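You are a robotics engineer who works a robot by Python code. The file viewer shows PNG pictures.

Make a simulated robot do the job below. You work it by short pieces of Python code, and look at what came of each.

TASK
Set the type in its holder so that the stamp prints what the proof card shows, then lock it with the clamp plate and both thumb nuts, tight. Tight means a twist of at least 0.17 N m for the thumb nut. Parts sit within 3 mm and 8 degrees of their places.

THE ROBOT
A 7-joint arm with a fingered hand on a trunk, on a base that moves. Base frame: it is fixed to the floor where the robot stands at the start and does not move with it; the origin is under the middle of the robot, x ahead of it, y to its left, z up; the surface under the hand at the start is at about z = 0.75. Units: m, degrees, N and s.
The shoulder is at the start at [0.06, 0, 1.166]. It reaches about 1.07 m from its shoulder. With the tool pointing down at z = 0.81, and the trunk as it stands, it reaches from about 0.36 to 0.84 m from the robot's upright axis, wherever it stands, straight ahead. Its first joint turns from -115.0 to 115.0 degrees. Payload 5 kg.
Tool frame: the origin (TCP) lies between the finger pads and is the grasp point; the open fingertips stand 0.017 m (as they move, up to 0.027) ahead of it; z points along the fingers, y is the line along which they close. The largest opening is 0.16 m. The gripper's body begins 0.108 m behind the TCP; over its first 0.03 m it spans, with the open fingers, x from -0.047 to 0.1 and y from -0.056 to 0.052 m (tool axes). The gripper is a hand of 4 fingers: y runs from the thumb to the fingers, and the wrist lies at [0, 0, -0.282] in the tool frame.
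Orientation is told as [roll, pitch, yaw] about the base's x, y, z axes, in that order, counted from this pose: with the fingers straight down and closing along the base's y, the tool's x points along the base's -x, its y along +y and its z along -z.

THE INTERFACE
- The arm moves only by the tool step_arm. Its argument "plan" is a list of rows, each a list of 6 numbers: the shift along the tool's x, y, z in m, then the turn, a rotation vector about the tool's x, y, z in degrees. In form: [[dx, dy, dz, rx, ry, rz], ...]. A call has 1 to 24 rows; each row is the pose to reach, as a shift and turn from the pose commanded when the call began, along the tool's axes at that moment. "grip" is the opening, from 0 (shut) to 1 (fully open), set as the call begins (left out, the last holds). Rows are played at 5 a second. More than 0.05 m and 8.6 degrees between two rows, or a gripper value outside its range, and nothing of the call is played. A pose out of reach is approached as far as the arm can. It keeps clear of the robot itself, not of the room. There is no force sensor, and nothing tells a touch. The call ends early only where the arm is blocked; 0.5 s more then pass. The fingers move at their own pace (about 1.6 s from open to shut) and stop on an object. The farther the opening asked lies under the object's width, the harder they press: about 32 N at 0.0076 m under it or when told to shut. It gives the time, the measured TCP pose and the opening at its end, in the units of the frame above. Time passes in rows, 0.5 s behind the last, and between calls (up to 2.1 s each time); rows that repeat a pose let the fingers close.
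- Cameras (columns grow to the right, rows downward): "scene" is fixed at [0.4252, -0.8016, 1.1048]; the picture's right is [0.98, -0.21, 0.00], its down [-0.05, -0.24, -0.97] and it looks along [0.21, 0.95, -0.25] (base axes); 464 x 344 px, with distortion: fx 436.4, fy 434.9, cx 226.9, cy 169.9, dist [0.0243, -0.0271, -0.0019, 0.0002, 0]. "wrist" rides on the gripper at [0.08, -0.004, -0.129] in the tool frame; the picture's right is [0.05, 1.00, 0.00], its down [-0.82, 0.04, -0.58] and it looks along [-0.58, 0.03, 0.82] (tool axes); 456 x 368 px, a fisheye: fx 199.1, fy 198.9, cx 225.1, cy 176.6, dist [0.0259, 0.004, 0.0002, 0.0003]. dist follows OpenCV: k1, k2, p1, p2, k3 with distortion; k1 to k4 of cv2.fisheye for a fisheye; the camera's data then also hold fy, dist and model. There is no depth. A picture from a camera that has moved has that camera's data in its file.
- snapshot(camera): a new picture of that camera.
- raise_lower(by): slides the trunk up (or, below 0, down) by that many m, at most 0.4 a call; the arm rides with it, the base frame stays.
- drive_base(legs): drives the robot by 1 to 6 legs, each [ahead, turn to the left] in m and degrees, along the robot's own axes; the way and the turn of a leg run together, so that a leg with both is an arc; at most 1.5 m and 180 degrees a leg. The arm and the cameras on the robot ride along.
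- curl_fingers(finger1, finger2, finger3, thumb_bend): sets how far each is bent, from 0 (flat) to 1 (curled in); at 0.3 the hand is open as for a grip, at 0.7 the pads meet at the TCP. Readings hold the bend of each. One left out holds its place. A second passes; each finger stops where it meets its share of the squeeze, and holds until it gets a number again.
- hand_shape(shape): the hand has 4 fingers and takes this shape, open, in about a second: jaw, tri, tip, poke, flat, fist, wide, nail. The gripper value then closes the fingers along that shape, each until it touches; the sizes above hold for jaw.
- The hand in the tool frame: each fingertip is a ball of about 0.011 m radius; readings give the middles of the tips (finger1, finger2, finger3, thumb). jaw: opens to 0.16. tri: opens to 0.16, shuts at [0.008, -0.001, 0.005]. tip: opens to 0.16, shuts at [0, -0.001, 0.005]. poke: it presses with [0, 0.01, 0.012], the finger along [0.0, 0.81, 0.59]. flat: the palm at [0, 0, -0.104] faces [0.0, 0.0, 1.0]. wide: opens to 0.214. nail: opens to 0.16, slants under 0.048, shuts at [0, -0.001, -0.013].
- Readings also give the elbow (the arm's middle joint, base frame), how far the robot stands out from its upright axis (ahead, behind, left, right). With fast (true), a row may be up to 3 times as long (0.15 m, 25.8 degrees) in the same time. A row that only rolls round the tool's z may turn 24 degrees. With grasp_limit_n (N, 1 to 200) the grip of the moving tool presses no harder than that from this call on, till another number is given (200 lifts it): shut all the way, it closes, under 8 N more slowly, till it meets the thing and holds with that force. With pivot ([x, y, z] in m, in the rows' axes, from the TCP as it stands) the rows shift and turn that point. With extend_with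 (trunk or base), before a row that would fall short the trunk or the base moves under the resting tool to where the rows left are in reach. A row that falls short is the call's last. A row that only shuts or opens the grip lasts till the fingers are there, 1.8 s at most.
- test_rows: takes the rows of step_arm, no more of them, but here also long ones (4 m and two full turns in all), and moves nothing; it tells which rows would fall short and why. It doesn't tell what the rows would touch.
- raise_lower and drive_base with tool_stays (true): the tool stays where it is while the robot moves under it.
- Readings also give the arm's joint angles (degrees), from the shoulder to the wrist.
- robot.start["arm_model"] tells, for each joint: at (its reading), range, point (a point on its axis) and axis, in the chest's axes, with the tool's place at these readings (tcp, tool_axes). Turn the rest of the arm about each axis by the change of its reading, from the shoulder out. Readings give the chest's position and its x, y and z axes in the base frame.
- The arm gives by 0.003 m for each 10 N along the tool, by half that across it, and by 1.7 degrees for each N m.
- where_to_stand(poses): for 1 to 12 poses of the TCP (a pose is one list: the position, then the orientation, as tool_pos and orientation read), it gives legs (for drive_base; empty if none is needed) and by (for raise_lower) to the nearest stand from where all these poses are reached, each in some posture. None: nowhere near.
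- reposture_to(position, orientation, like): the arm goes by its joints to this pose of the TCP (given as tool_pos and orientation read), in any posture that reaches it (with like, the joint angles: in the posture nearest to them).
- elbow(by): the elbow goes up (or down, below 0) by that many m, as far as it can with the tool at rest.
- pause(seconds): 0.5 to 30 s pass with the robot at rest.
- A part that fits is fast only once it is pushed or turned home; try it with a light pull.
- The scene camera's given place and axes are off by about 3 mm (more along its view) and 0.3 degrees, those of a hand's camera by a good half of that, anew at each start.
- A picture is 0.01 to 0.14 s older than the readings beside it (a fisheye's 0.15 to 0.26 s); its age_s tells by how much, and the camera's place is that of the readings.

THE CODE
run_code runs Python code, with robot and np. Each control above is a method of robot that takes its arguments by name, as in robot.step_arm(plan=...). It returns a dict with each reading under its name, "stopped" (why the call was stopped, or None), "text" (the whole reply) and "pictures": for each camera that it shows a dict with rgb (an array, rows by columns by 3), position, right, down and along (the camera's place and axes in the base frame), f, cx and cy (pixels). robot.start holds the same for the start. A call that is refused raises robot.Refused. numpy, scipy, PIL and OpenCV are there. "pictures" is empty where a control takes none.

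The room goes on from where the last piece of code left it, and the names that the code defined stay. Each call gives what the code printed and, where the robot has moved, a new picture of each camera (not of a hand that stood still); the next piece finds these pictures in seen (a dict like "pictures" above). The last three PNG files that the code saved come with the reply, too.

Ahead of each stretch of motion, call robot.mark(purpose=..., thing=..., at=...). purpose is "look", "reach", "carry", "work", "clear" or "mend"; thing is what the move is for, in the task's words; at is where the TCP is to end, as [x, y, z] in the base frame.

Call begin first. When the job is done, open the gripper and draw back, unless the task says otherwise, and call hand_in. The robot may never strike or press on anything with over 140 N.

Request:
begin()

```text
The code runs in /workdir/runs/start0.
t: 0.0
tool_pos: [0.5849, -0.024, 1.0792]
orientation: [0.1, 0.0, 0.0]
opening: 0.1602
shape: jaw
bend: [0.3, 0.3, 0.3, 0.3]
fingertips: [[0.0301, 0.0899, 0.0071], [0.0001, 0.0902, 0.0074], [-0.0298, 0.0903, 0.0069], [0.0002, -0.0919, 0.0043]]
joint angles: [7.2, 19.1, 5.6, 100.2, -21.9, 71.4, -110.7]
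elbow: [0.2224, -0.0165, 1.517]
trunk travel left (down, up): [-0.775, 0.215]
robot x, y, heading: [0.003, 0.0015, 0.2]
stands out: [0.644, 0.302, 0.345, 0.345]
chest position: [0.0002, 0.0008, 1.1657]
chest axes: [[1.0, 0.0, -0.0001], [0.0, 1.0, 0.0], [0.0001, 0.0, 1.0]]
at 0 s; pictures: scene, wrist
```

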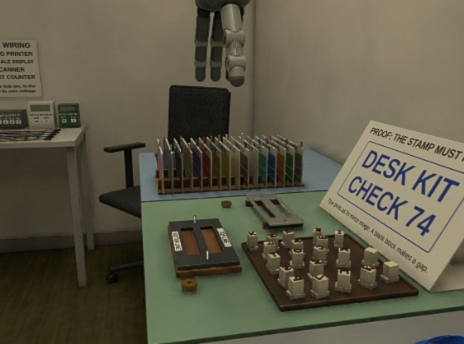

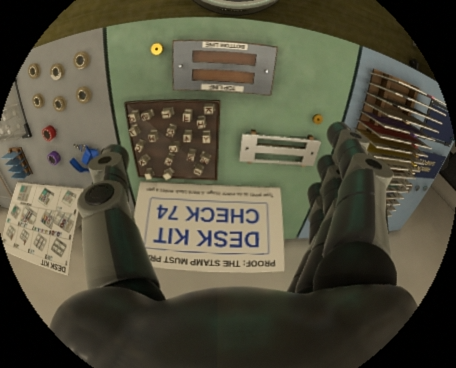

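```python
import numpy as np, cv2
from PIL import Image
print(robot.start.keys())
for k,v in robot.start.items():
    if k not in ('pictures','text'): print(k, v)
P=robot.start['pictures']
for c,p in P.items():
    print(c,{k:(v if k!='rgb' else v.shape) for k,v in p.items()})
def up(img,name,box=None,s=3):
    if box: img=img[box[1]:box[3],box[0]:box[2]]
    Image.fromarray(cv2.resize(img,None,fx=s,fy=s,interpolation=cv2.INTER_CUBIC)).save(name)
up(P['scene']['rgb'],'s.png',(130,100,464,344),4)
up(P['wrist']['rgb'],'w.png',(100,20,360,280),5)
```

```text
dict_keys(['stopped', 'text', 't', 'tool_pos', 'orientation', 'opening', 'shape', 'bend', 'fingertips', 'joint angles', 'elbow', 'trunk travel left (down, up)', 'robot x, y, heading', 'stands out', 'chest position', 'chest axes', 'pictures', 'arm_model'])
stopped None
t 0.0
tool_pos [0.5849, -0.024, 1.0792]
orientation [0.1, 0.0, 0.0]
opening 0.1602
shape jaw
bend [0.3, 0.3, 0.3, 0.3]
fingertips [[0.0301, 0.0899, 0.0071], [0.0001, 0.0902, 0.0074], [-0.0298, 0.0903, 0.0069], [0.0002, -0.0919, 0.0043]]
joint angles [7.2, 19.1, 5.6, 100.2, -21.9, 71.4, -110.7]
elbow [0.2224, -0.0165, 1.517]
trunk travel left (down, up) [-0.775, 0.215]
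robot x, y, heading [0.003, 0.0015, 0.2]
stands out [0.644, 0.302, 0.345, 0.345]
chest position [0.0002, 0.0008, 1.1657]
chest axes [[1.0, 0.0, -0.0001], [0.0, 1.0, 0.0], [0.0001, 0.0, 1.0]]
arm_model {'at': [7.23, 19.12, 5.62, 100.23, -21.9, 71.44, -110.68], 'range': [[-112.0, 112.0], [-18.0, 155.0], [-147.0, 147.0], [2.0, 147.0], [-164.0, 164.0], [-164.0, 164.0], [-172.0, 172.0]], 'point': [[0.0599, -0.0001, -0.0999], [0.0599, -0.0001, 0.0001], [0.0976, -0.0048, 0.1097], [0.223, -0.0169, 0.3527], [0.352, -0.0203, 0.3258], [0.5852, -0.0239, 0.1952], [0.5852, -0.0239, 0.1252]], 'axis': [[0.0001, 0.0, -1.0], [0.1259, 0.992, 0.0001], [0.3248, -0.0413, 0.9449], [0.0335, 0.9989, 0.0321], [0.8724, -0.0136, -0.4886], [0.3058, 0.8102, -0.5001], [0.0003, 0.0, -1.0]], 'slides': [False, False, False, False, False, False, False], 'tcp': [0.5853, -0.024, -0.0866], 'tool_axes': [[-1.0, 0.0, -0.0003], [0.0, 1.0, 0.0], [0.0003, 0.0, -1.0]]}
scene {'position': array([ 0.4252, -0.8016,  1.1048]), 'right': array([ 0.9773, -0.2118,  0.    ]), 'down': array([-0.0525, -0.2422, -0.9688]), 'along': array([ 0.2052,  0.9468, -0.2478]), 'f': 436.4, 'cx': 226.9, 'cy': 169.9, 'fy': 434.9, 'dist': array([ 0.0243, -0.0271, -0.0019,  0.0002,  0.    ]), 'model': 'radial', 'age_s': 0.112, 'rgb': (344, 464, 3)}
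wrist {'position': array([ 0.505 , -0.0286,  1.2078]), 'right': array([-5.250e-02,  9.987e-01,  1.000e-04]), 'down': array([0.8157, 0.0428, 0.5769]), 'along': array([ 0.576 ,  0.0304, -0.8169]), 'f': 199.1, 'cx': 225.1, 'cy': 176.6, 'fy': 198.9, 'dist': array([0.0259, 0.004 , 0.0002, 0.0003]), 'model': 'fisheye', 'age_s': 0.18, 'rgb': (368, 456, 3)}
at 0 s; pictures: s.png, w.png
```

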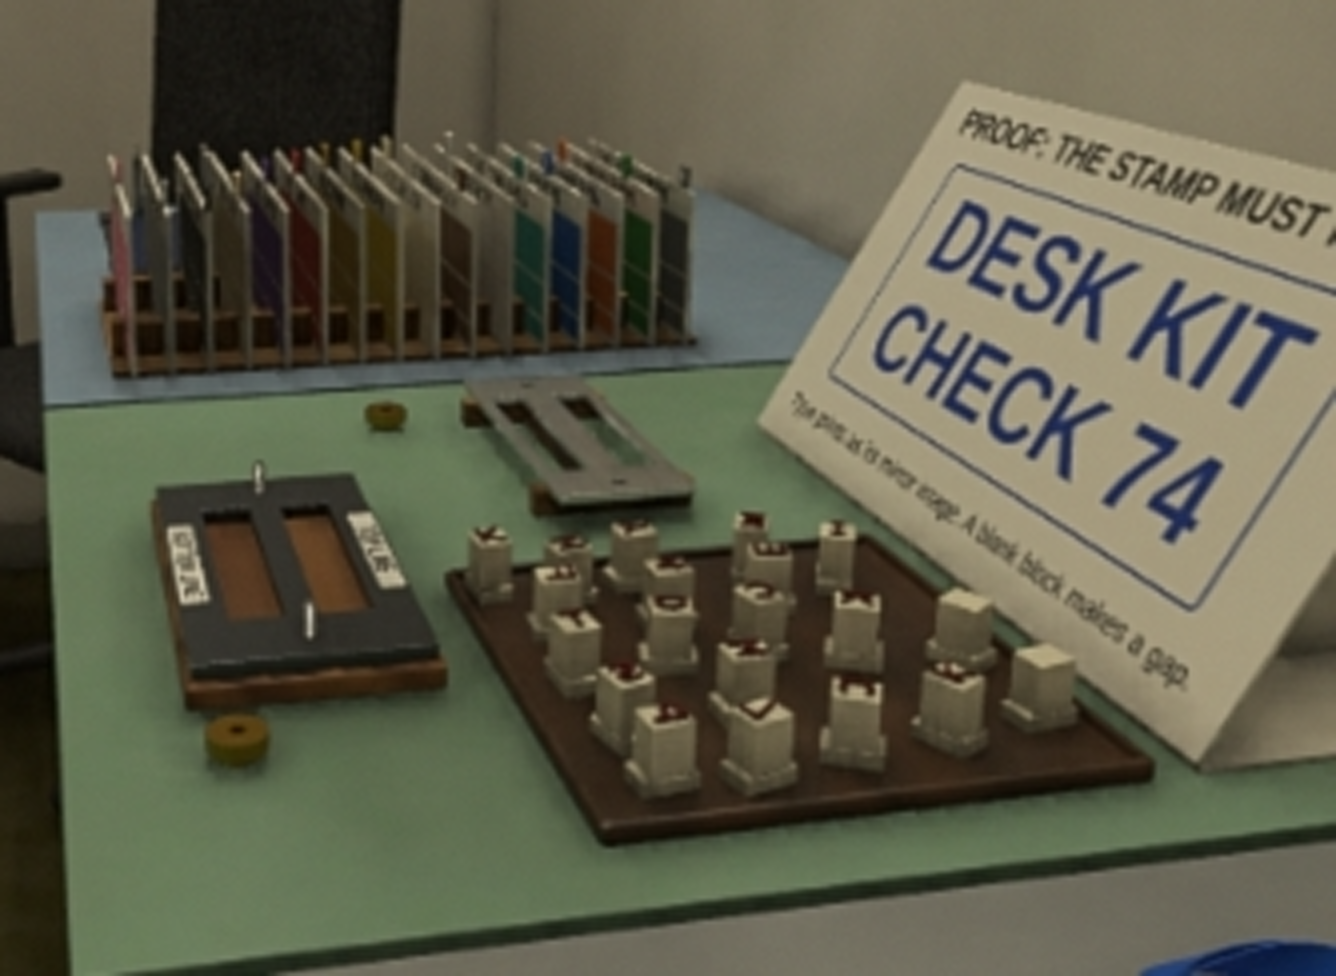

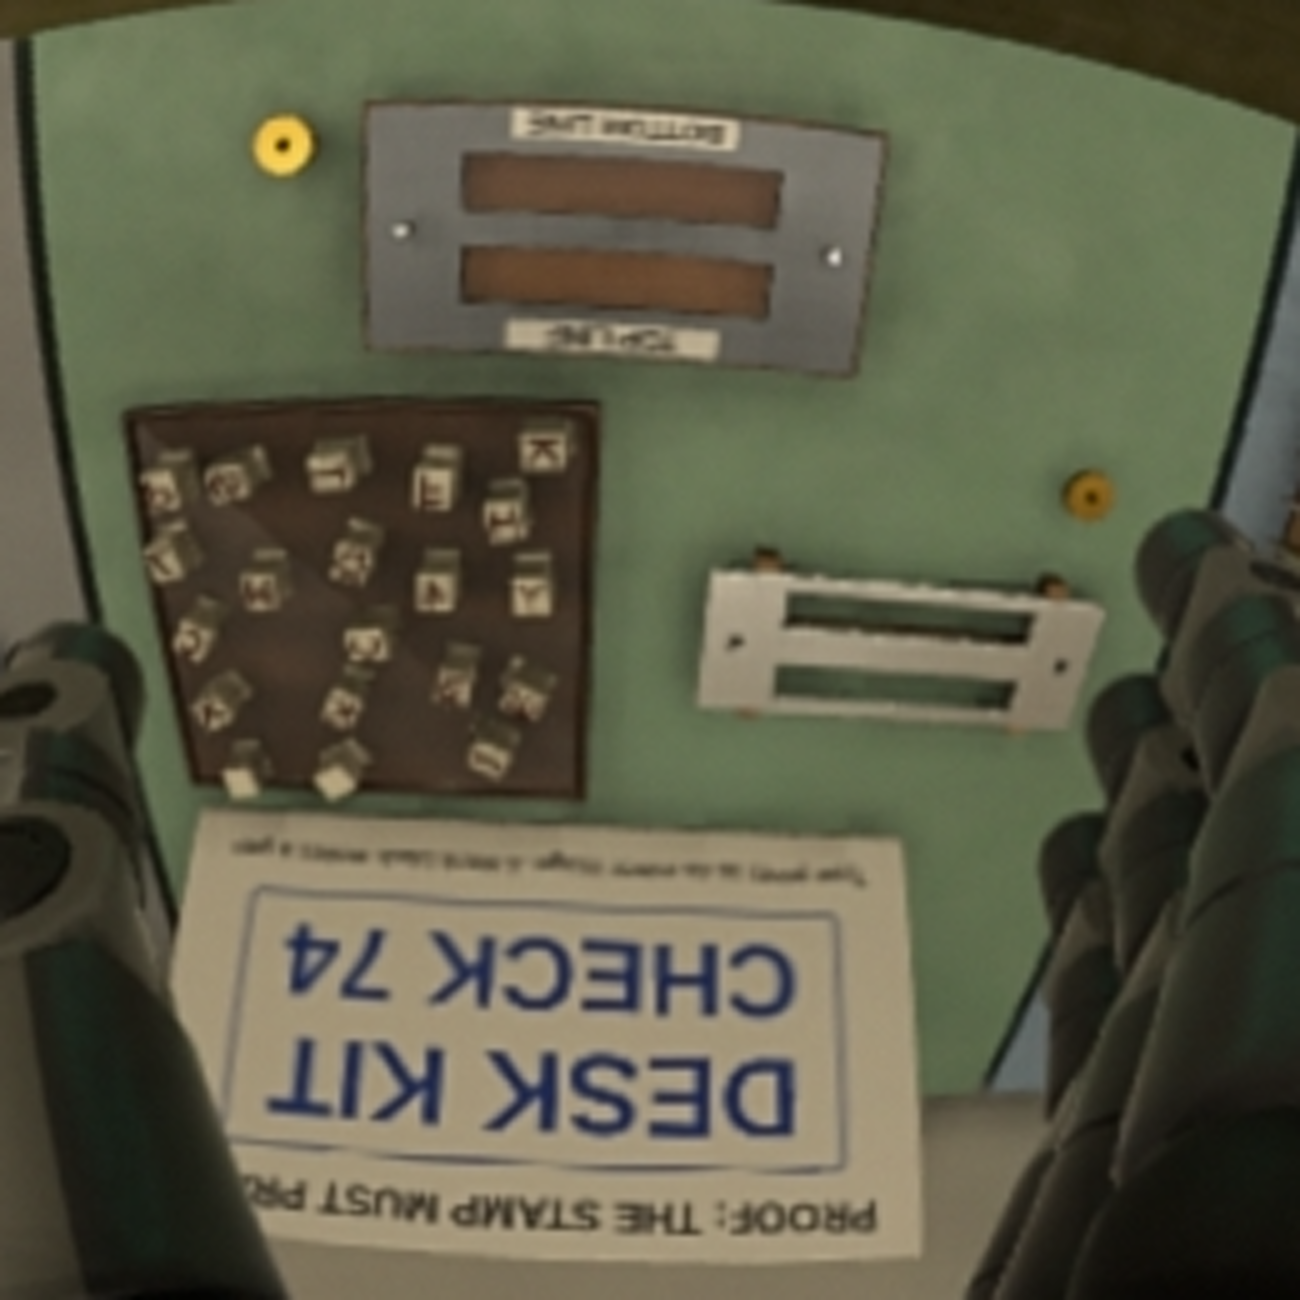

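```python
from scipy.spatial.transform import Rotation as Rot
import time
def proj(p,X):
    X=np.asarray(X,float); sh=X.shape[:-1]; D=X.reshape(-1,3)-p['position']
    x=D@p['right']; y=D@p['down']; z=D@p['along']; k=p['dist']
    if p['model']=='fisheye':
        r=np.hypot(x,y)+1e-12; th=np.arctan2(r,z); td=th*(1+k[0]*th**2+k[1]*th**4+k[2]*th**6+k[3]*th**8)
        u=td*x/r; v=td*y/r
    else:
        a=x/z;b=y/z;r2=a*a+b*b; g=1+k[0]*r2+k[1]*r2**2+k[4]*r2**3
        u=a*g+2*k[2]*a*b+k[3]*(r2+2*a*a); v=b*g+k[2]*(r2+2*b*b)+2*k[3]*a*b
    return np.stack([p['f']*u+p['cx'],p['fy']*v+p['cy']],-1).reshape(*sh,2)
def ray(p,uv):
    u=(uv[0]-p['cx'])/p['f']; v=(uv[1]-p['cy'])/p['fy']; k=p['dist']
    if p['model']=='fisheye':
        td=np.hypot(u,v)+1e-12; th=td
        for _ in range(20): th=td/(1+k[0]*th**2+k[1]*th**4+k[2]*th**6+k[3]*th**8)
        d=np.array([np.sin(th)*u/td,np.sin(th)*v/td,np.cos(th)])
    else:
        a,b=u,v
        for _ in range(20):
            r2=a*a+b*b; g=1+k[0]*r2+k[1]*r2**2+k[4]*r2**3
            a,b=(u-2*k[2]*a*b-k[3]*(r2+2*a*a))/g,(v-k[2]*(r2+2*b*b)-2*k[3]*a*b)/g
        d=np.array([a,b,1.])
    w=d[0]*p['right']+d[1]*p['down']+d[2]*p['along']; return w/np.linalg.norm(w)
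def onz(p,uv,z):
    d=ray(p,uv); return p['position']+d*(z-p['position'][2])/d[2]
def tri(obs):
    A=np.zeros((3,3));b=np.zeros(3)
    for p,uv in obs:
        d=ray(p,uv);M=np.eye(3)-np.outer(d,d);A+=M;b+=M@p['position']
    X=np.linalg.solve(A,b); return X,[np.round(proj(p,X)-uv,2) for p,uv in obs]
def snap(cam,n=6):
    ims=[]
    for i in range(n):
        r=robot.snapshot(camera=cam); p=r['pictures'][cam]; ims.append(p['rgb'].astype(np.float32))
    p=dict(p); p['rgb']=np.mean(ims,0); p['std']=float(np.std(ims,0).mean()); p['read']={k:v for k,v in r.items() if k not in('pictures','text')}
    return p
def ortho(p,z,x0,x1,y0,y1,res=0.0003):
    xs=np.arange(x1,x0,-res); ys=np.arange(y1,y0,-res)
    X=np.stack(np.broadcast_arrays(xs[:,None],ys[None,:],z),-1)
    uv=proj(p,X).astype(np.float32)
    return cv2.remap(p['rgb'].astype(np.float32),uv[...,0],uv[...,1],cv2.INTER_CUBIC)
def save(img,name,gain=1.0): Image.fromarray(np.clip(img*gain,0,255).astype(np.uint8)).save(name)
def grid(img,x1,y1,res,step=0.02):
    img=np.ascontiguousarray(np.clip(img,0,255).astype(np.uint8)); H,W=img.shape[:2]
    for x in np.arange(np.ceil((x1-H*res)/step)*step,x1,step):
        r=int(round((x1-x)/res)); cv2.line(img,(0,r),(8,r),(255,255,0),1); cv2.putText(img,'%.2f'%x,(10,r+4),0,0.4,(255,255,0),1)
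    for y in np.arange(np.ceil((y1-W*res)/step)*step,y1,step):
        c=int(round((y1-y)/res)); cv2.line(img,(c,0),(c,8),(255,255,0),1); cv2.putText(img,'%.2f'%y,(c-15,20),0,0.4,(255,255,0),1)
    return img
def up(img,name,box=None,s=3,gain=1.0):
    if box: img=img[box[1]:box[3],box[0]:box[2]]
    save(cv2.resize(img.astype(np.float32),None,fx=s,fy=s,interpolation=cv2.INTER_CUBIC),name,gain)
t0=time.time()
S0=snap('scene',8); W0=snap('wrist',8)
print(S0['std'],W0['std'],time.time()-t0, W0['read']['t'], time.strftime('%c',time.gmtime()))
up(S0['rgb'],'s.png',(235,215,425,320),7,1.5)
up(S0['rgb'],'s2.png',(160,185,320,300),8,1.5)
up(W0['rgb'],'w.png',(120,95,225,190),12,1.4)
```

```text
Traceback (most recent call last):
  File "code2", line 58, in <module>
    print(S0['std'],W0['std'],time.time()-t0, W0['read']['t'], time.strftime('%c',time.gmtime()))
                                              ~~~~~~~~~~^^^^^
KeyError: 't'
at 0 s; pictures: none, as the robot has not moved
```

```python
print(S0['std'], W0['std'], W0['read'])
up(S0['rgb'],'s.png',(235,215,425,320),7,1.5)
up(S0['rgb'],'s2.png',(160,185,320,300),8,1.5)
up(W0['rgb'],'w.png',(120,95,225,190),12,1.4)
```

```text
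0.7023925185203552 3.5918614864349365 {'stopped': None, 'taken': ''}
at 0 s; pictures: s.png, s2.png, w.png
```

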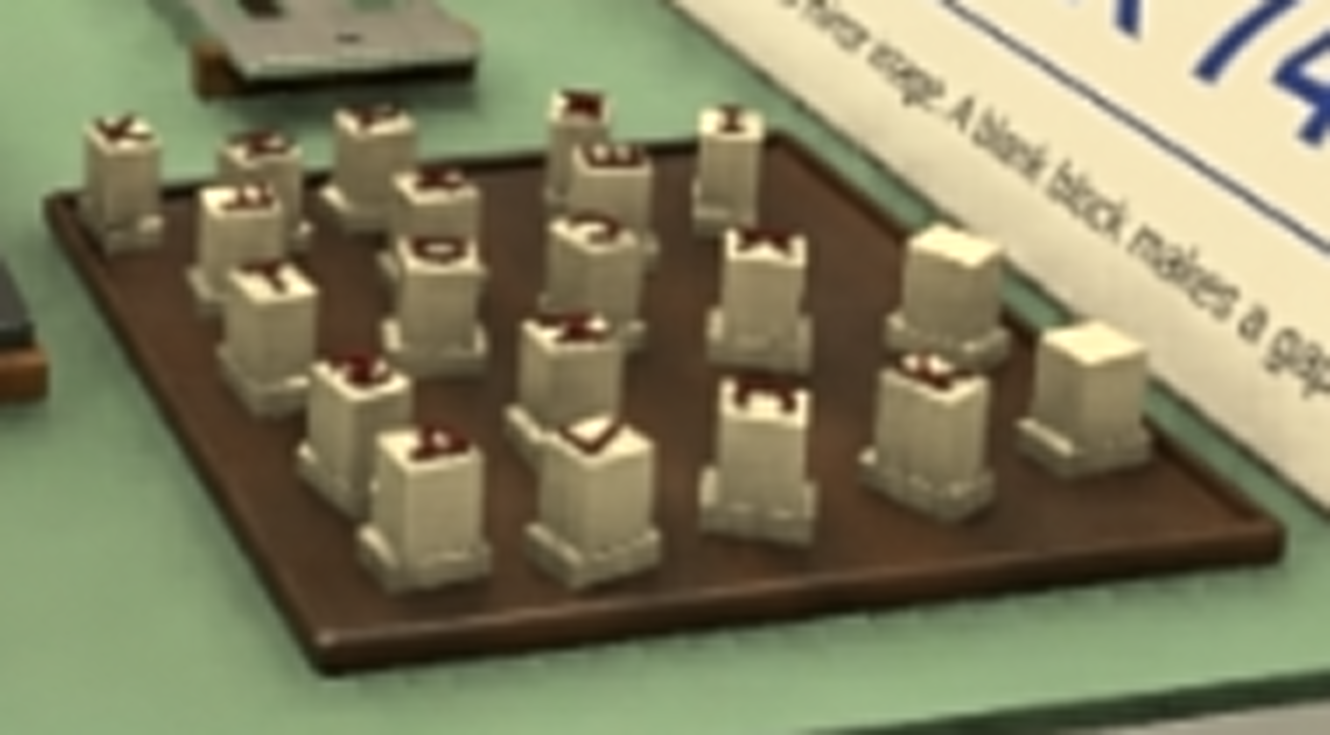

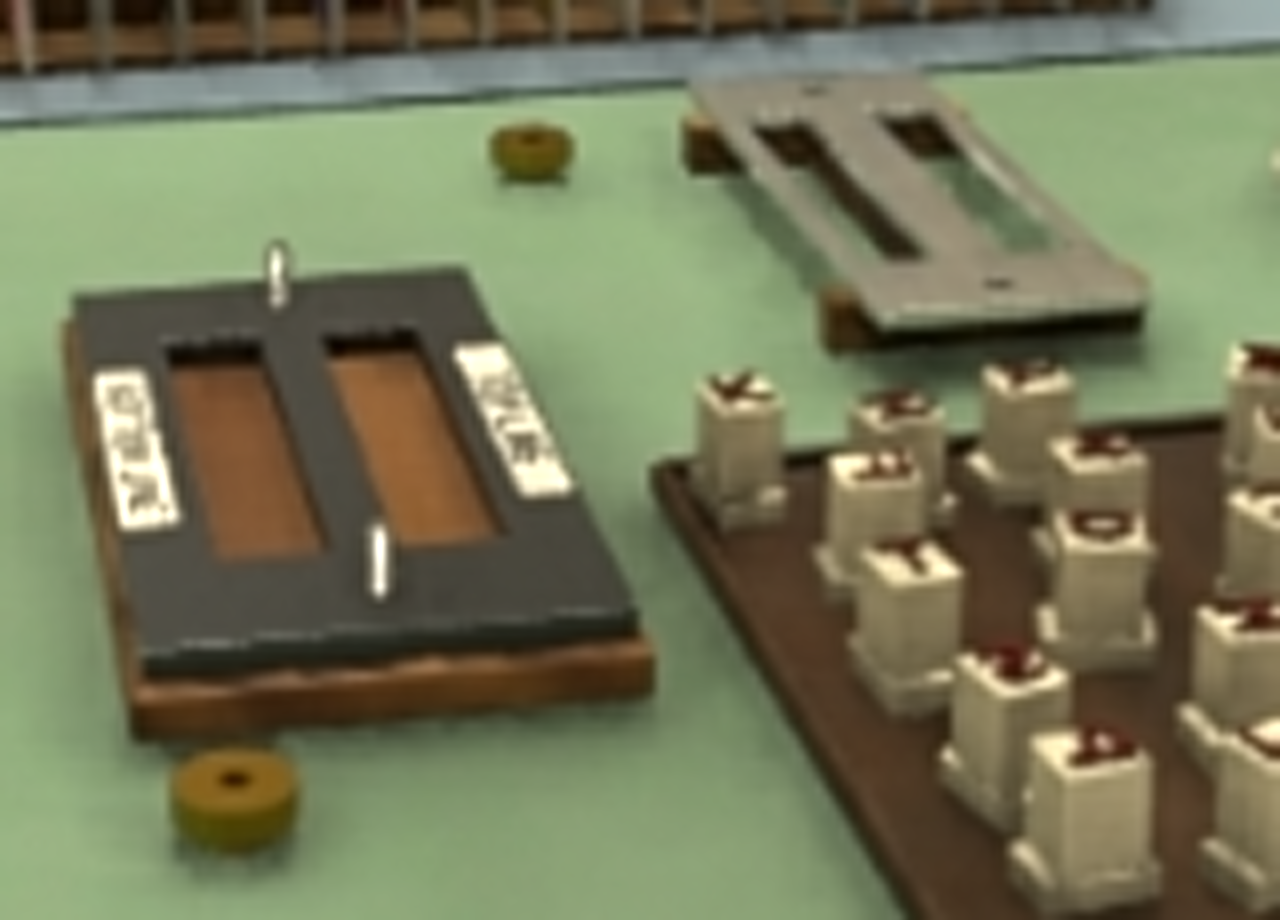

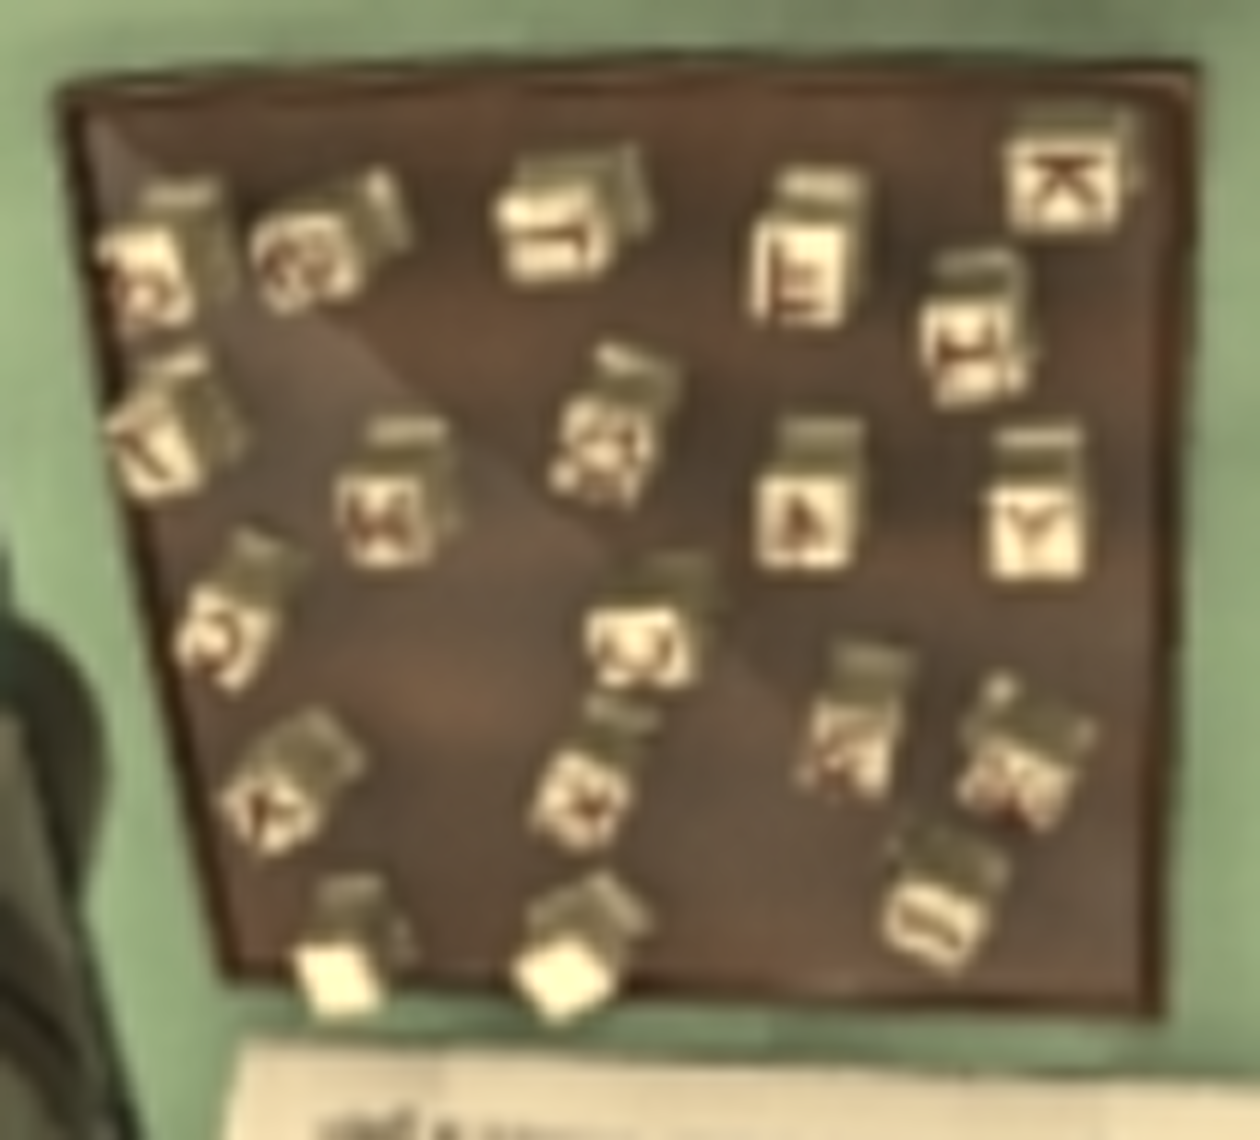

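```python
def un(box,s): return lambda X,Y: np.array([box[0]+(X+.5)/s-.5,box[1]+(Y+.5)/s-.5])
a=un((235,215),7); b=un((160,185),8); c=un((120,95),12); d=un((100,20),5)
F={'K1':(a(122,130),c(1063,183)),'blank1':(a(1092,343),c(338,980)),'blank2':(a(953,246),c(565,975)),'T':(a(270,278),c(552,232)),'P':(a(430,442),c(145,278)),'I':(a(731,120),c(937,922)),
'trayA':(a(322,640),c(65,100)),'trayB':(a(1280,522),c(228,980)),'trayC':(a(778,132),c(1160,1015)),'trayD':(a(50,200),c(1195,68)),
'nut1':(b(235,778),d(283,145)),'nut2':(b(532,135),d(1091,497)),'stud1':(b(378,527),d(400,231)),'stud2':(b(277,245),d(835,257)),
'hole1':(b(998,283),d(736,641)),'hole2':(b(817,91),d(1061,665)),
'h1':(b(145,657),d(368,104)),'h2':(b(636,610),d(370,348)),'h3':(b(466,267),d(856,374)),'h4':(b(75,297),d(884,134)),
'p1':(b(882,322),d(712,570)),'p2':(b(1145,298),d(697,706)),'p3':(b(918,72),d(1068,727)),'p4':(b(690,80),d(1104,605))}
for k,(u,v) in F.items():
    X,e=tri([(S0,u),(W0,v)]); print(k,np.round(X,4),e)
save(grid(ortho(W0,0.765,0.38,0.74,-0.27,0.25,0.0004)*1.3,0.74,0.25,0.0004),'o.png')
```

```text
K1 [ 0.6316 -0.0595  0.7834] [array([-1.54,  0.46]), array([-0.25,  1.34])]
blank1 [ 0.8181 -0.226   0.7816] [array([-1.15,  0.79]), array([-0.18,  0.77])]
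blank2 [ 0.8145 -0.1707  0.7811] [array([-1.24,  0.82]), array([-0.2,  0.9])]
T [ 0.6421 -0.1559  0.7833] [array([-1.57,  0.55]), array([-0.2,  1.2])]
P [ 0.6499 -0.2414  0.7836] [array([-1.87,  0.73]), array([-0.21,  1.24])]
I [ 0.7966 -0.0854  0.7815] [array([-1.44,  0.88]), array([-0.25,  1.18])]
trayA [ 0.6185 -0.2675  0.7562] [array([-1.27,  0.41]), array([-0.11,  0.76])]
trayB [ 0.8393 -0.2681  0.756 ] [array([-1.68,  1.14]), array([-0.24,  1.  ])]
trayC [ 0.8377 -0.0367  0.7548] [array([-1.11,  0.7 ]), array([-0.19,  0.9 ])]
trayD [ 0.6166 -0.037   0.7545] [array([-1.91,  0.47]), array([-0.3 ,  1.61])]
nut1 [ 0.4963 -0.1767  0.7609] [array([-1.76,  0.11]), array([-0.1 ,  1.24])]
nut2 [0.6384 0.209  0.7584] [array([-1.47,  0.32]), array([-0.38,  1.41])]
stud1 [ 0.5352 -0.1199  0.7852] [array([-1.46,  0.18]), array([-0.15,  1.18])]
stud2 [0.538  0.0575 0.7852] [array([-1.46,  0.11]), array([-0.31,  1.41])]
hole1 [0.7302 0.0369 0.7655] [array([-1.49,  0.66]), array([-0.29,  1.35])]
hole2 [0.7322 0.2154 0.7637] [array([-1.54,  0.6 ]), array([-0.36,  1.49])]
h1 [ 0.4819 -0.1369  0.7691] [array([-2.27,  0.04]), array([-0.17,  1.72])]
h2 [ 0.588  -0.1379  0.7687] [array([-1.29,  0.3 ]), array([-0.14,  0.99])]
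h3 [0.5914 0.0768 0.7672] [array([-1.77,  0.3 ]), array([-0.38,  1.66])]
h4 [0.4847 0.0757 0.7686] [array([-2.21, -0.08]), array([-0.49,  2.07])]
p1 [0.693  0.0215 0.7636] [array([-1.4 ,  0.53]), array([-0.26,  1.26])]
p2 [0.7676 0.021  0.7647] [array([-0.75,  0.39]), array([-0.13,  0.66])]
p3 [0.7716 0.2326 0.7619] [array([-1.48,  0.67]), array([-0.34,  1.43])]
p4 [0.6938 0.229  0.766 ] [array([-1.6 ,  0.51]), array([-0.41,  1.56])]
at 0 s; pictures: o.png
```

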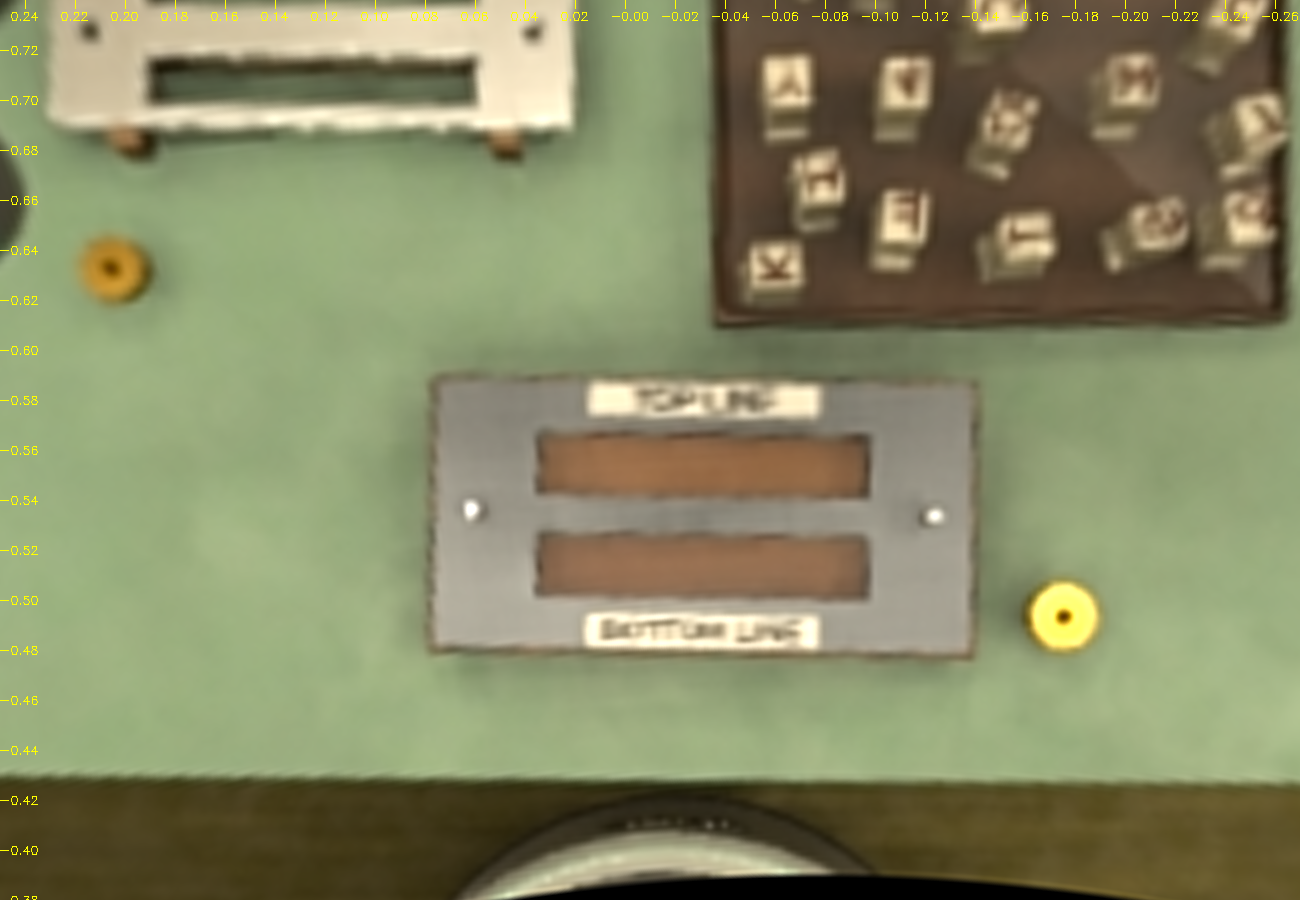

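```python
up(S0['rgb'],'s.png',(170,0,280,100),9,2.2)
save(grid(ortho(W0,0.783,0.60,0.85,-0.28,-0.03,0.00025)*1.3,0.85,-0.03,0.00025),'o.png')
save(grid(ortho(S0,0.783,0.60,0.85,-0.28,-0.03,0.00025)*1.5,0.85,-0.03,0.00025),'o2.png')
print([m for m in dir(robot) if not m.startswith('_')])
```

```text
['Refused', 'start']
at 0 s; pictures: s.png, o.png, o2.png
```

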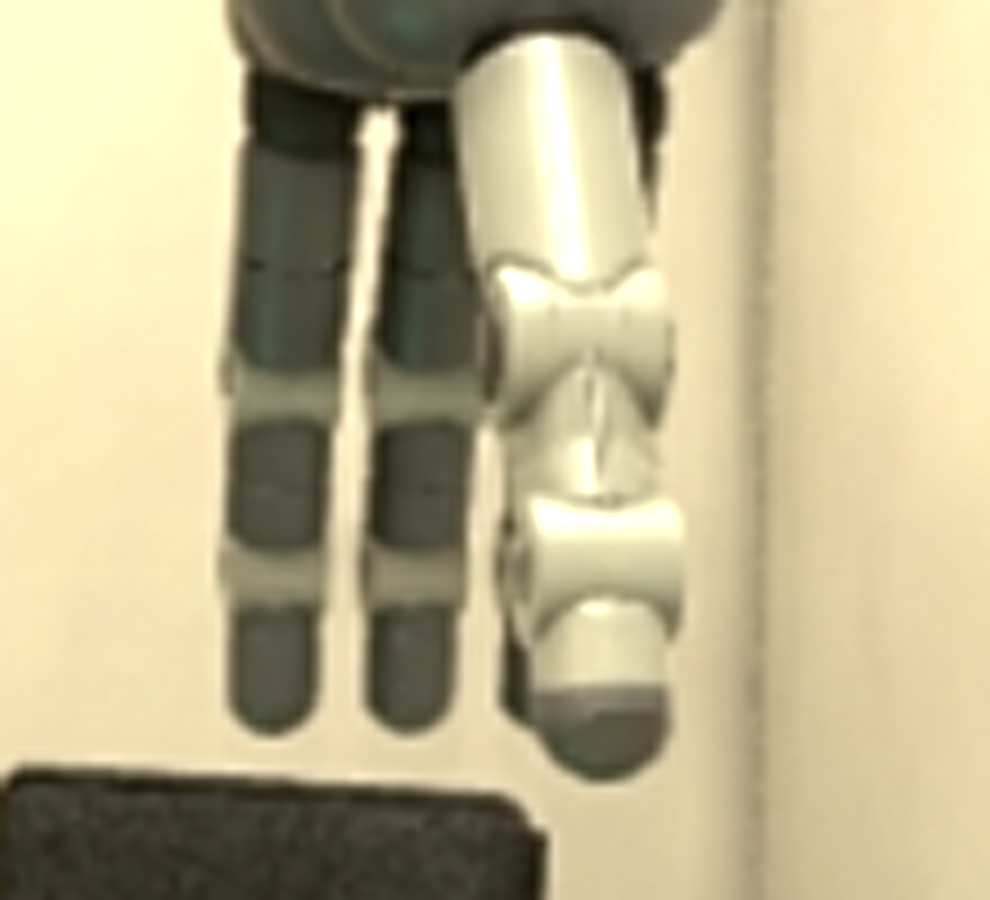

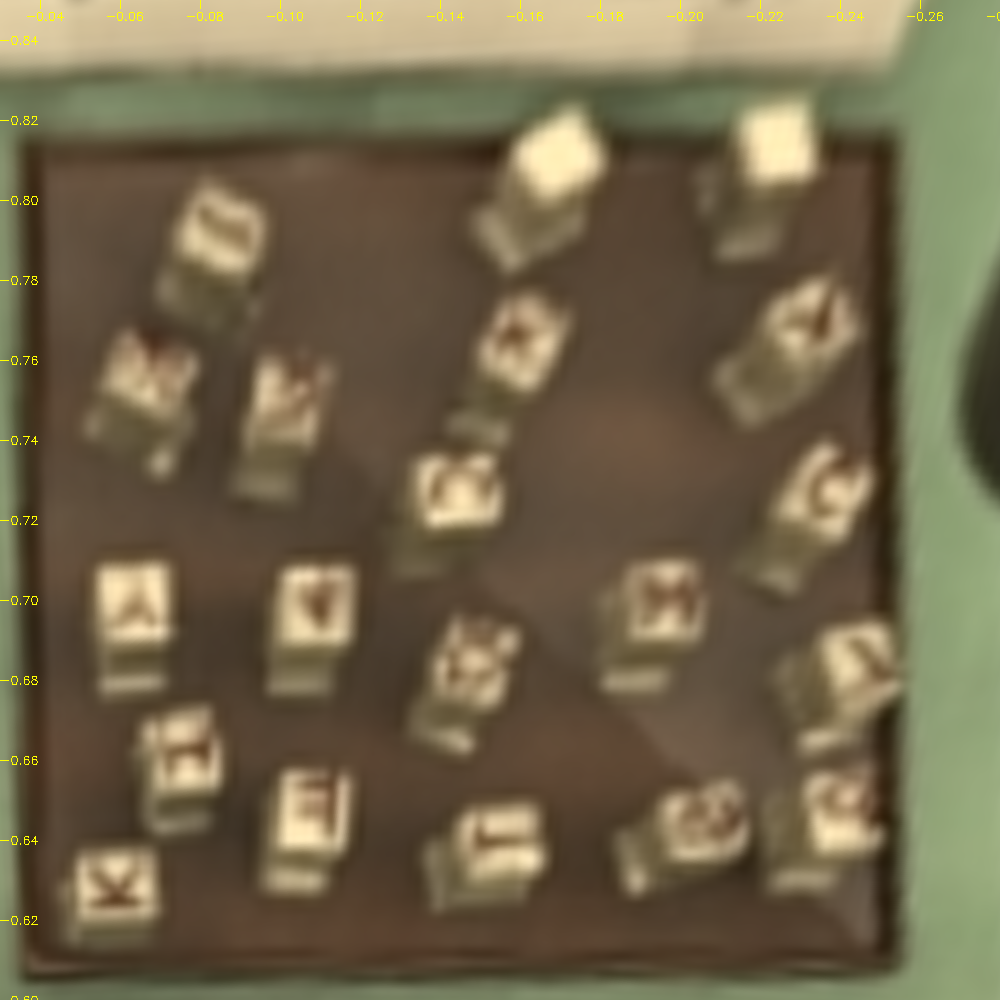

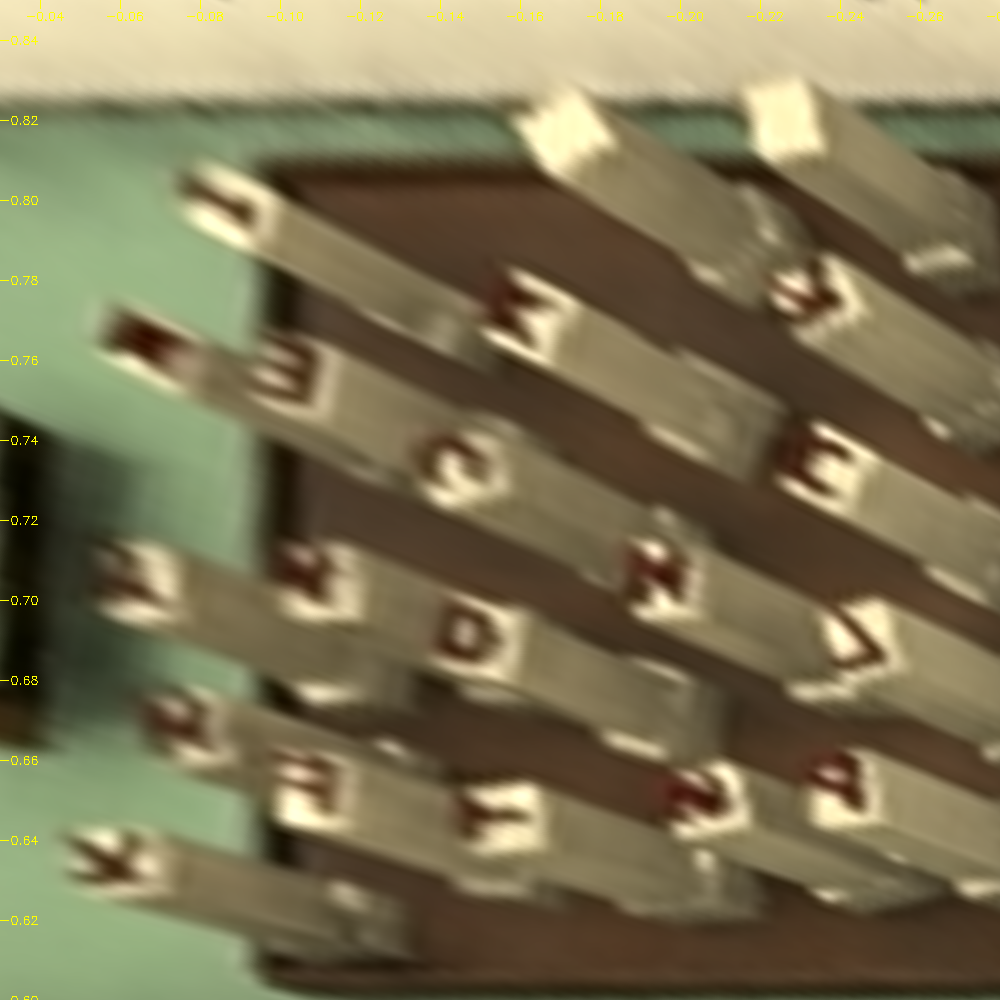

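```python
e=un((130,100),4)
for k,(u,v) in {'cardBL':(e(758,428),d(900,842)),'cardBR':(e(1197,768),d(205,812)),'cardTL':(e(963,83),d(921,1252))}.items():
    X,er=tri([(S0,u),(W0,v)]); print(k,np.round(X,4),er)
R0=np.diag([-1.,1,-1])
def Rof(o): return Rot.from_euler('xyz',o,degrees=True).as_matrix()@R0
def oof(R): return Rot.from_matrix(R@R0.T).as_euler('xyz',degrees=True)
Rs=Rof(robot.start['orientation']); ps=np.array(robot.start['tool_pos'])
print(Rs.T@(W0['position']-ps), Rs.T@W0['right'],Rs.T@W0['down'],Rs.T@W0['along'])
print(repr(W0['position']),repr(W0['right']))
r=robot.test_rows(plan=[[-0.135,-0.125,0.21,0,0,0]]); print(r['text'])
print(robot.where_to_stand(poses=[[0.815,-0.225,0.785,0,0,90],[0.815,-0.225,0.85,0,0,90],[0.515,0.03,0.79,0,0,-90],[0.495,-0.177,0.76,0,0,-90],[0.64,0.21,0.76,0,0,-90]])['text'])
```

```text
cardBL [0.8661 0.1561 0.746 ] [array([-0.5 ,  0.31]), array([-0.09,  0.45])]
cardBR [ 0.8624 -0.2677  0.7501] [array([-0.46,  0.32]), array([-0.07,  0.26])]
cardTL [0.9861 0.1558 0.9569] [array([-0.57,  0.76]), array([-0.11,  0.78])]
[ 0.0799     -0.00437554 -0.12860783] [0.0525     0.99869865 0.00164306] [-0.8157      0.04380681 -0.57682442] [-0.576       0.02897419  0.81695181]
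array([ 0.505 , -0.0286,  1.2078]) array([-5.250e-02,  9.987e-01,  1.000e-04])
every row is in reach
fingertips at the last pose, as now bent (base frame): [[0.69, -0.059, 0.862], [0.72, -0.059, 0.862], [0.75, -0.059, 0.862], [0.72, -0.241, 0.865]]
legs: [[0.0, -26.6], [0.1677, 0.0], [0.0, 26.6]]
by: 0.0
at 0 s; pictures: scene, wrist
```

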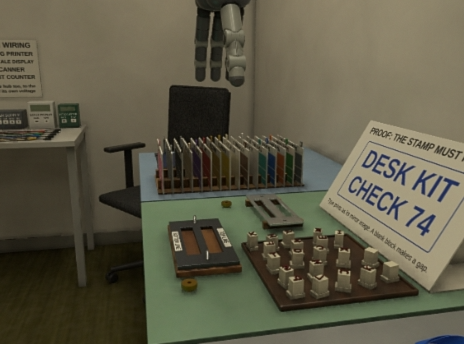

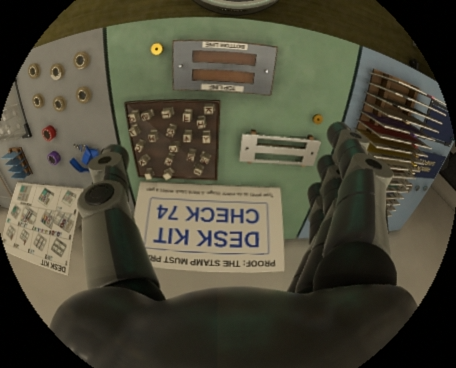

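```python
LOG=[]
def rd(r): 
    global last
    last={k:v for k,v in r.items() if k not in('pictures','text')}; LOG.append(last); return last
def show(r=None):
    r=r or last
    print({k:r.get(k) for k in ('t','stopped','tool_pos','orientation','opening','bend','fingertips','joint angles')})
robot.mark(purpose='reach',thing='type blocks in the tray',at=[0.645,-0.024,1.079])
r=robot.drive_base(legs=[[0.06,0]]); rd(r); print(r['text'])
r=robot.hand_shape(shape='tip'); rd(r); print(r['text'])
```

```text
t: 1.2
tool_pos: [0.6468, -0.0241, 1.0789]
orientation: [0.1, 0.0, 0.0]
opening: 0.1602
shape: jaw
bend: [0.3, 0.3, 0.3, 0.3]
fingertips: [[0.0301, 0.0899, 0.0071], [0.0001, 0.0902, 0.0074], [-0.0298, 0.0903, 0.0069], [0.0002, -0.0919, 0.0043]]
joint angles: [7.2, 19.1, 5.6, 100.2, -21.9, 71.4, -110.7]
elbow: [0.283, -0.018, 1.5183]
trunk travel left (down, up): [-0.775, 0.215]
robot x, y, heading: [0.062, -0.0011, 0.1]
stands out: [0.645, 0.302, 0.345, 0.345]
chest position: [0.0614, -0.0003, 1.1669]
chest axes: [[1.0, 0.0, -0.0007], [0.0, 1.0, -0.0001], [0.0007, 0.0001, 1.0]]
t: 2.1
tool_pos: [0.6449, -0.0231, 1.0793]
orientation: [0.1, 0.0, 0.0]
opening: 0.1602
shape: tip
bend: [0.03, 0.3, 0.03, 0.26]
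fingertips: [[0.0306, 0.122, -0.0124], [0.0001, 0.0902, 0.0074], [-0.03, 0.1221, -0.0129], [0.0002, -0.0935, 0.0038]]
joint angles: [7.2, 19.1, 5.6, 100.2, -21.9, 71.4, -110.7]
elbow: [0.283, -0.018, 1.5183]
trunk travel left (down, up): [-0.775, 0.215]
robot x, y, heading: [0.0619, -0.0011, 0.1]
stands out: [0.644, 0.302, 0.345, 0.345]
chest position: [0.0599, -0.0006, 1.1663]
chest axes: [[1.0, 0.0, 0.0], [0.0, 1.0, 0.0], [0.0, 0.0, 1.0]]
at 2 s; pictures: scene, wrist
```

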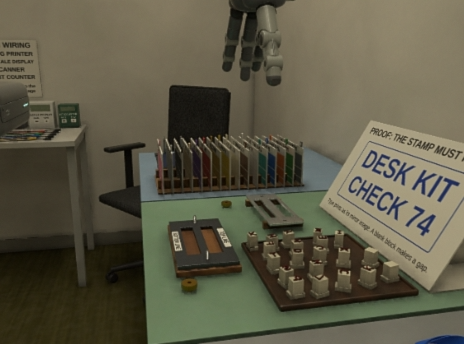

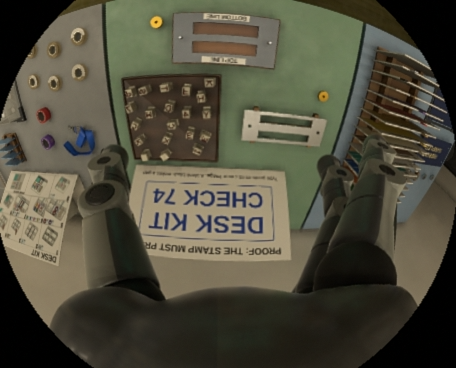

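```python
VIEWS={}
W0['read']={k:v for k,v in robot.start.items() if k not in('pictures','text')}
VIEWS['W0']=W0
def look(name,n=8,scene=False):
    p=snap('wrist',n); p['read']=dict(last); p['cmd']=(cp.copy(),cR.copy()); VIEWS[name]=p
    if scene:
        s=snap('scene',4); s['read']=dict(last); VIEWS[name+'s']=s
    return p
cp=np.array([0.6451,-0.0235,1.0792]); cR=Rof([0,0,0]); cyaw=0.0
look('W1',scene=True)
from scipy.interpolate import PchipInterpolator
def Ryt(yaw,tilt=(0,0)):
    # tilt: small turn about base x,y (deg) applied after yaw
    return Rot.from_rotvec([tilt[0],tilt[1],0],degrees=True).as_matrix()@Rof([0,0,yaw])
ctilt=np.zeros(2)
def rows_from(poses):
    return [list(np.r_[cR.T@(p-cp),Rot.from_matrix(cR.T@R).as_rotvec(degrees=True)]) for p,R in poses]
def play(states,grip=None,test=False,**kw):
    # states: array n x 6 (x,y,z,yaw,tiltx,tilty)
    global cp,cR,cyaw,ctilt
    states=np.atleast_2d(states); r=None
    nch=int(np.ceil(len(states)/24))
    for ch in np.array_split(states,nch):
        poses=[(s[:3].copy(),Ryt(s[3],s[4:6])) for s in ch]
        plan=[[float(x) for x in row] for row in rows_from(poses)]
        if test: return robot.test_rows(plan=plan)
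        if grip is not None: kw['grip']=float(grip)
        r=robot.step_arm(plan=plan,**kw); rd(r)
        cp,cR=poses[-1]; cyaw=float(ch[-1][3]); ctilt=ch[-1][4:6].copy()
        if r['stopped']: print('STOPPED',r['stopped'],r['text']); raise RuntimeError('stopped')
    return r
def cur(): return np.r_[cp,cyaw,ctilt]
def seg(a,b,v=0.035,w=8.0,ease=True,nmin=1):
    a=np.array(a,float);b=np.array(b,float)
    L=max(np.linalg.norm(b[:3]-a[:3])/v,np.linalg.norm(b[3:]-a[3:])/w)
    if ease and L>2:
        n=int(np.ceil(L))+2; wt=np.ones(n); wt[[0,-1]]=0.33; wt[[1,-2]]=0.67 if n>4 else 0.8
        if wt.sum()<L: wt=np.r_[wt[:2],1,wt[2:]]
        s=np.cumsum(wt)/wt.sum()
    else:
        n=max(nmin,int(np.ceil(L))); s=np.arange(1,n+1)/n
    return a+(b-a)*s[:,None]
def err():
    p=np.array(last['tool_pos']); R=Rof(last['orientation'])
    return np.round((p-cp)*1000,2), np.round(Rot.from_matrix(R@cR.T).as_rotvec(degrees=True),2)
tgt=[0.715,-0.175,0.855,-90,0,0]
st=seg(cur(),tgt)
print(len(st),play(st,test=True)['text'])
robot.mark(purpose='look',thing='type blocks in the tray',at=tgt[:3])
play(st); show(); print(err())
W2=look('W2',scene=True)
save(grid(ortho(W2,0.783,0.60,0.85,-0.28,-0.03,0.0002)*1.3,0.85,-0.03,0.0002),'o.png')
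```

```text
14 every row is in reach
fingertips at the last pose, as now bent (base frame): [[0.837, -0.145, 0.868], [0.805, -0.175, 0.848], [0.837, -0.205, 0.868], [0.622, -0.175, 0.851]]
{'t': 5.4, 'stopped': None, 'tool_pos': [0.7138, -0.1762, 0.8536], 'orientation': [-0.1, 0.1, -90.0], 'opening': 0.1602, 'bend': [0.01, 0.3, 0.01, 0.3], 'fingertips': [[0.029, 0.1243, -0.0149], [-0.0002, 0.0903, 0.0058], [-0.0301, 0.1249, -0.0148], [0.0002, -0.0935, 0.0038]], 'joint angles': [7.8, 49.7, -12.7, 86.9, 0.1, 52.5, -39.9]}
(array([-1.2, -1.2, -1.4]), array([0.1, 0.1, 0. ]))
at 5 s; pictures: scene, wrist, o.png
```

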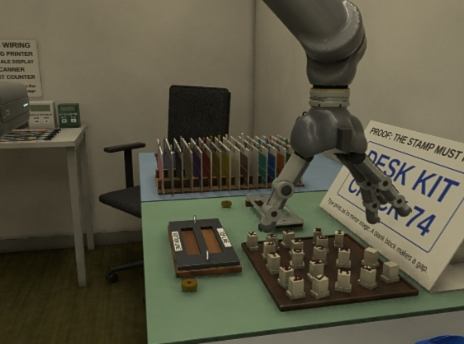

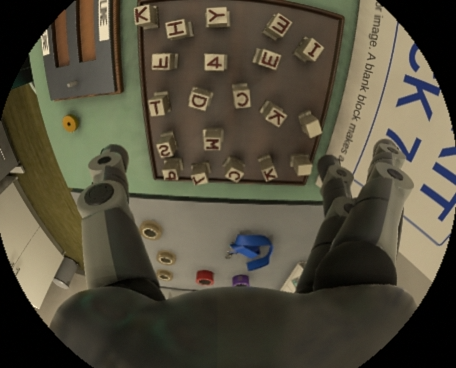

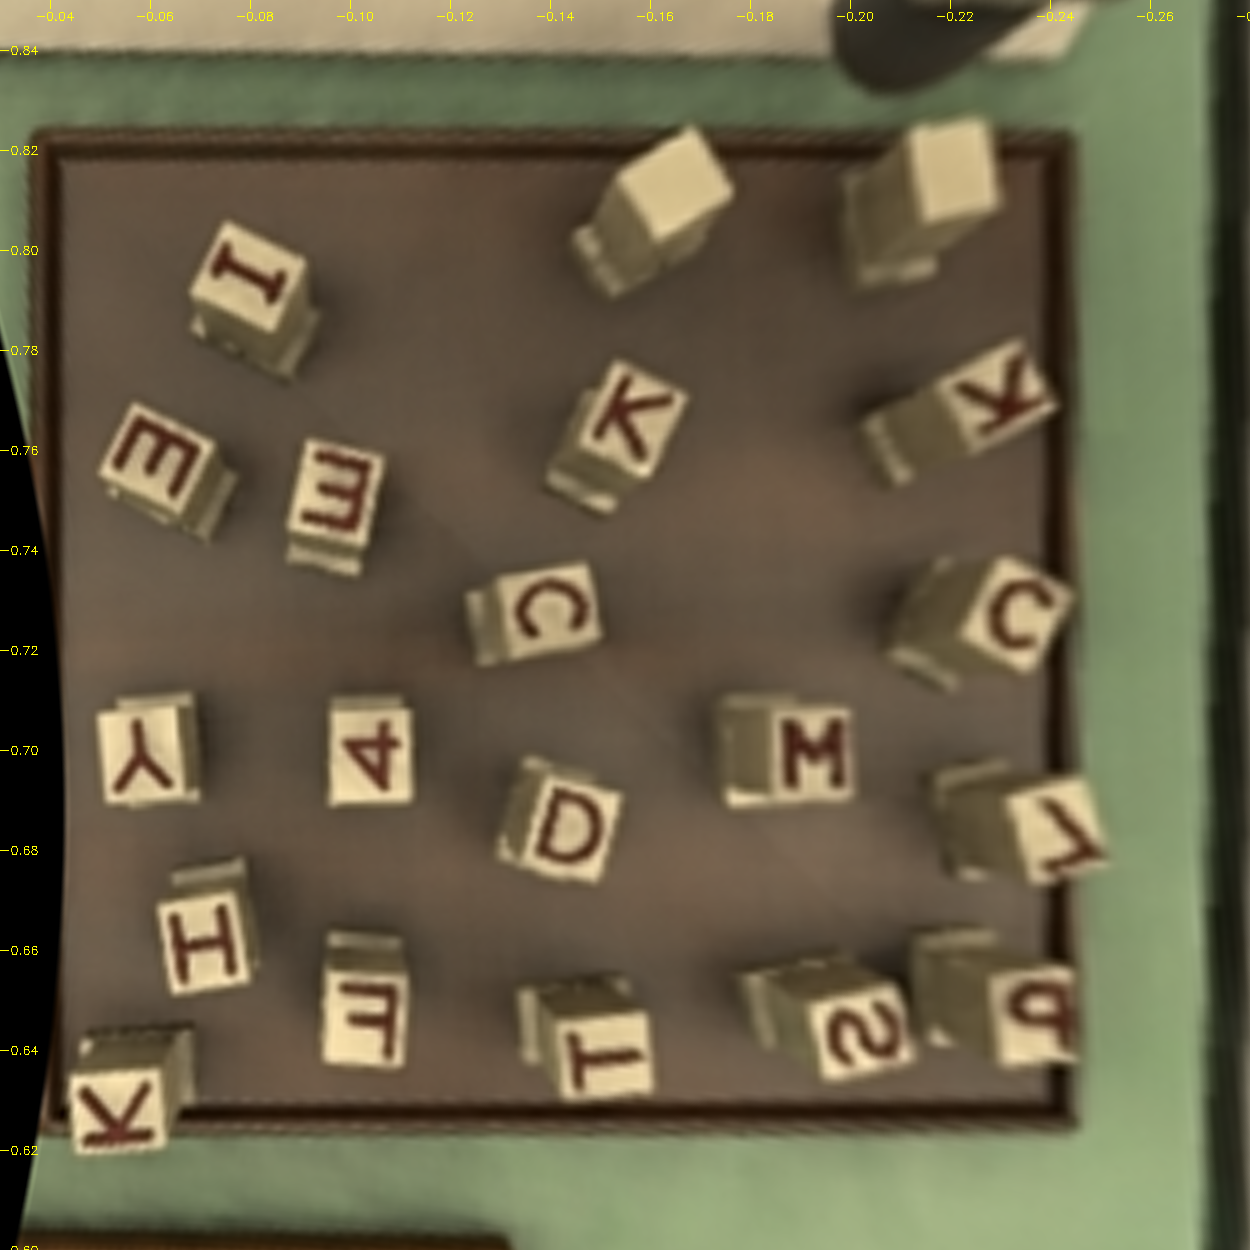

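```python
def Rcam(p): 
    M=np.stack([p['right'],p['down'],p['along']],1); U,_,Vt=np.linalg.svd(M); return U@Vt
for k in('W0','W1','W2'):
    p=VIEWS[k]; R=Rof(p['read']['orientation']); t=np.array(p['read']['tool_pos'])
    print(k,p['position'],np.round(R.T@(p['position']-t),4),np.round(Rot.from_matrix(R.T@Rcam(p)).as_rotvec(degrees=True),2),p['std'])
print(seen['wrist']['position'],seen['wrist']['along'],W2['along'])
print(robot.snapshot(camera='wrist')['text'])
up(W2['rgb'],'w.png',(130,0,340,200),6,1.3)
up(VIEWS['W2s']['rgb'],'s.png',(250,110,430,260),7,1.8)
up(W2['rgb'],'w2.png',(30,0,140,140),9,1.5)
```

```text
W0 [ 0.505  -0.0286  1.2078] [ 0.0799 -0.0044 -0.1286] [-28.04 -26.74  83.98] 3.5918614864349365
W1 [ 0.5641 -0.0282  1.2084] [ 0.0808 -0.0049 -0.1291] [-28.03 -26.8   83.98] 3.6677603721618652
W2 [ 0.7086 -0.0954  0.9841] [ 0.081  -0.0054 -0.1303] [-28.26 -26.51  84.08] 2.1592183113098145
[ 0.7086 -0.0954  0.9841] [ 0.0317 -0.5744 -0.818 ] [ 0.0317 -0.5744 -0.818 ]
taken
at 5 s; pictures: w.png, s.png, w2.png
```

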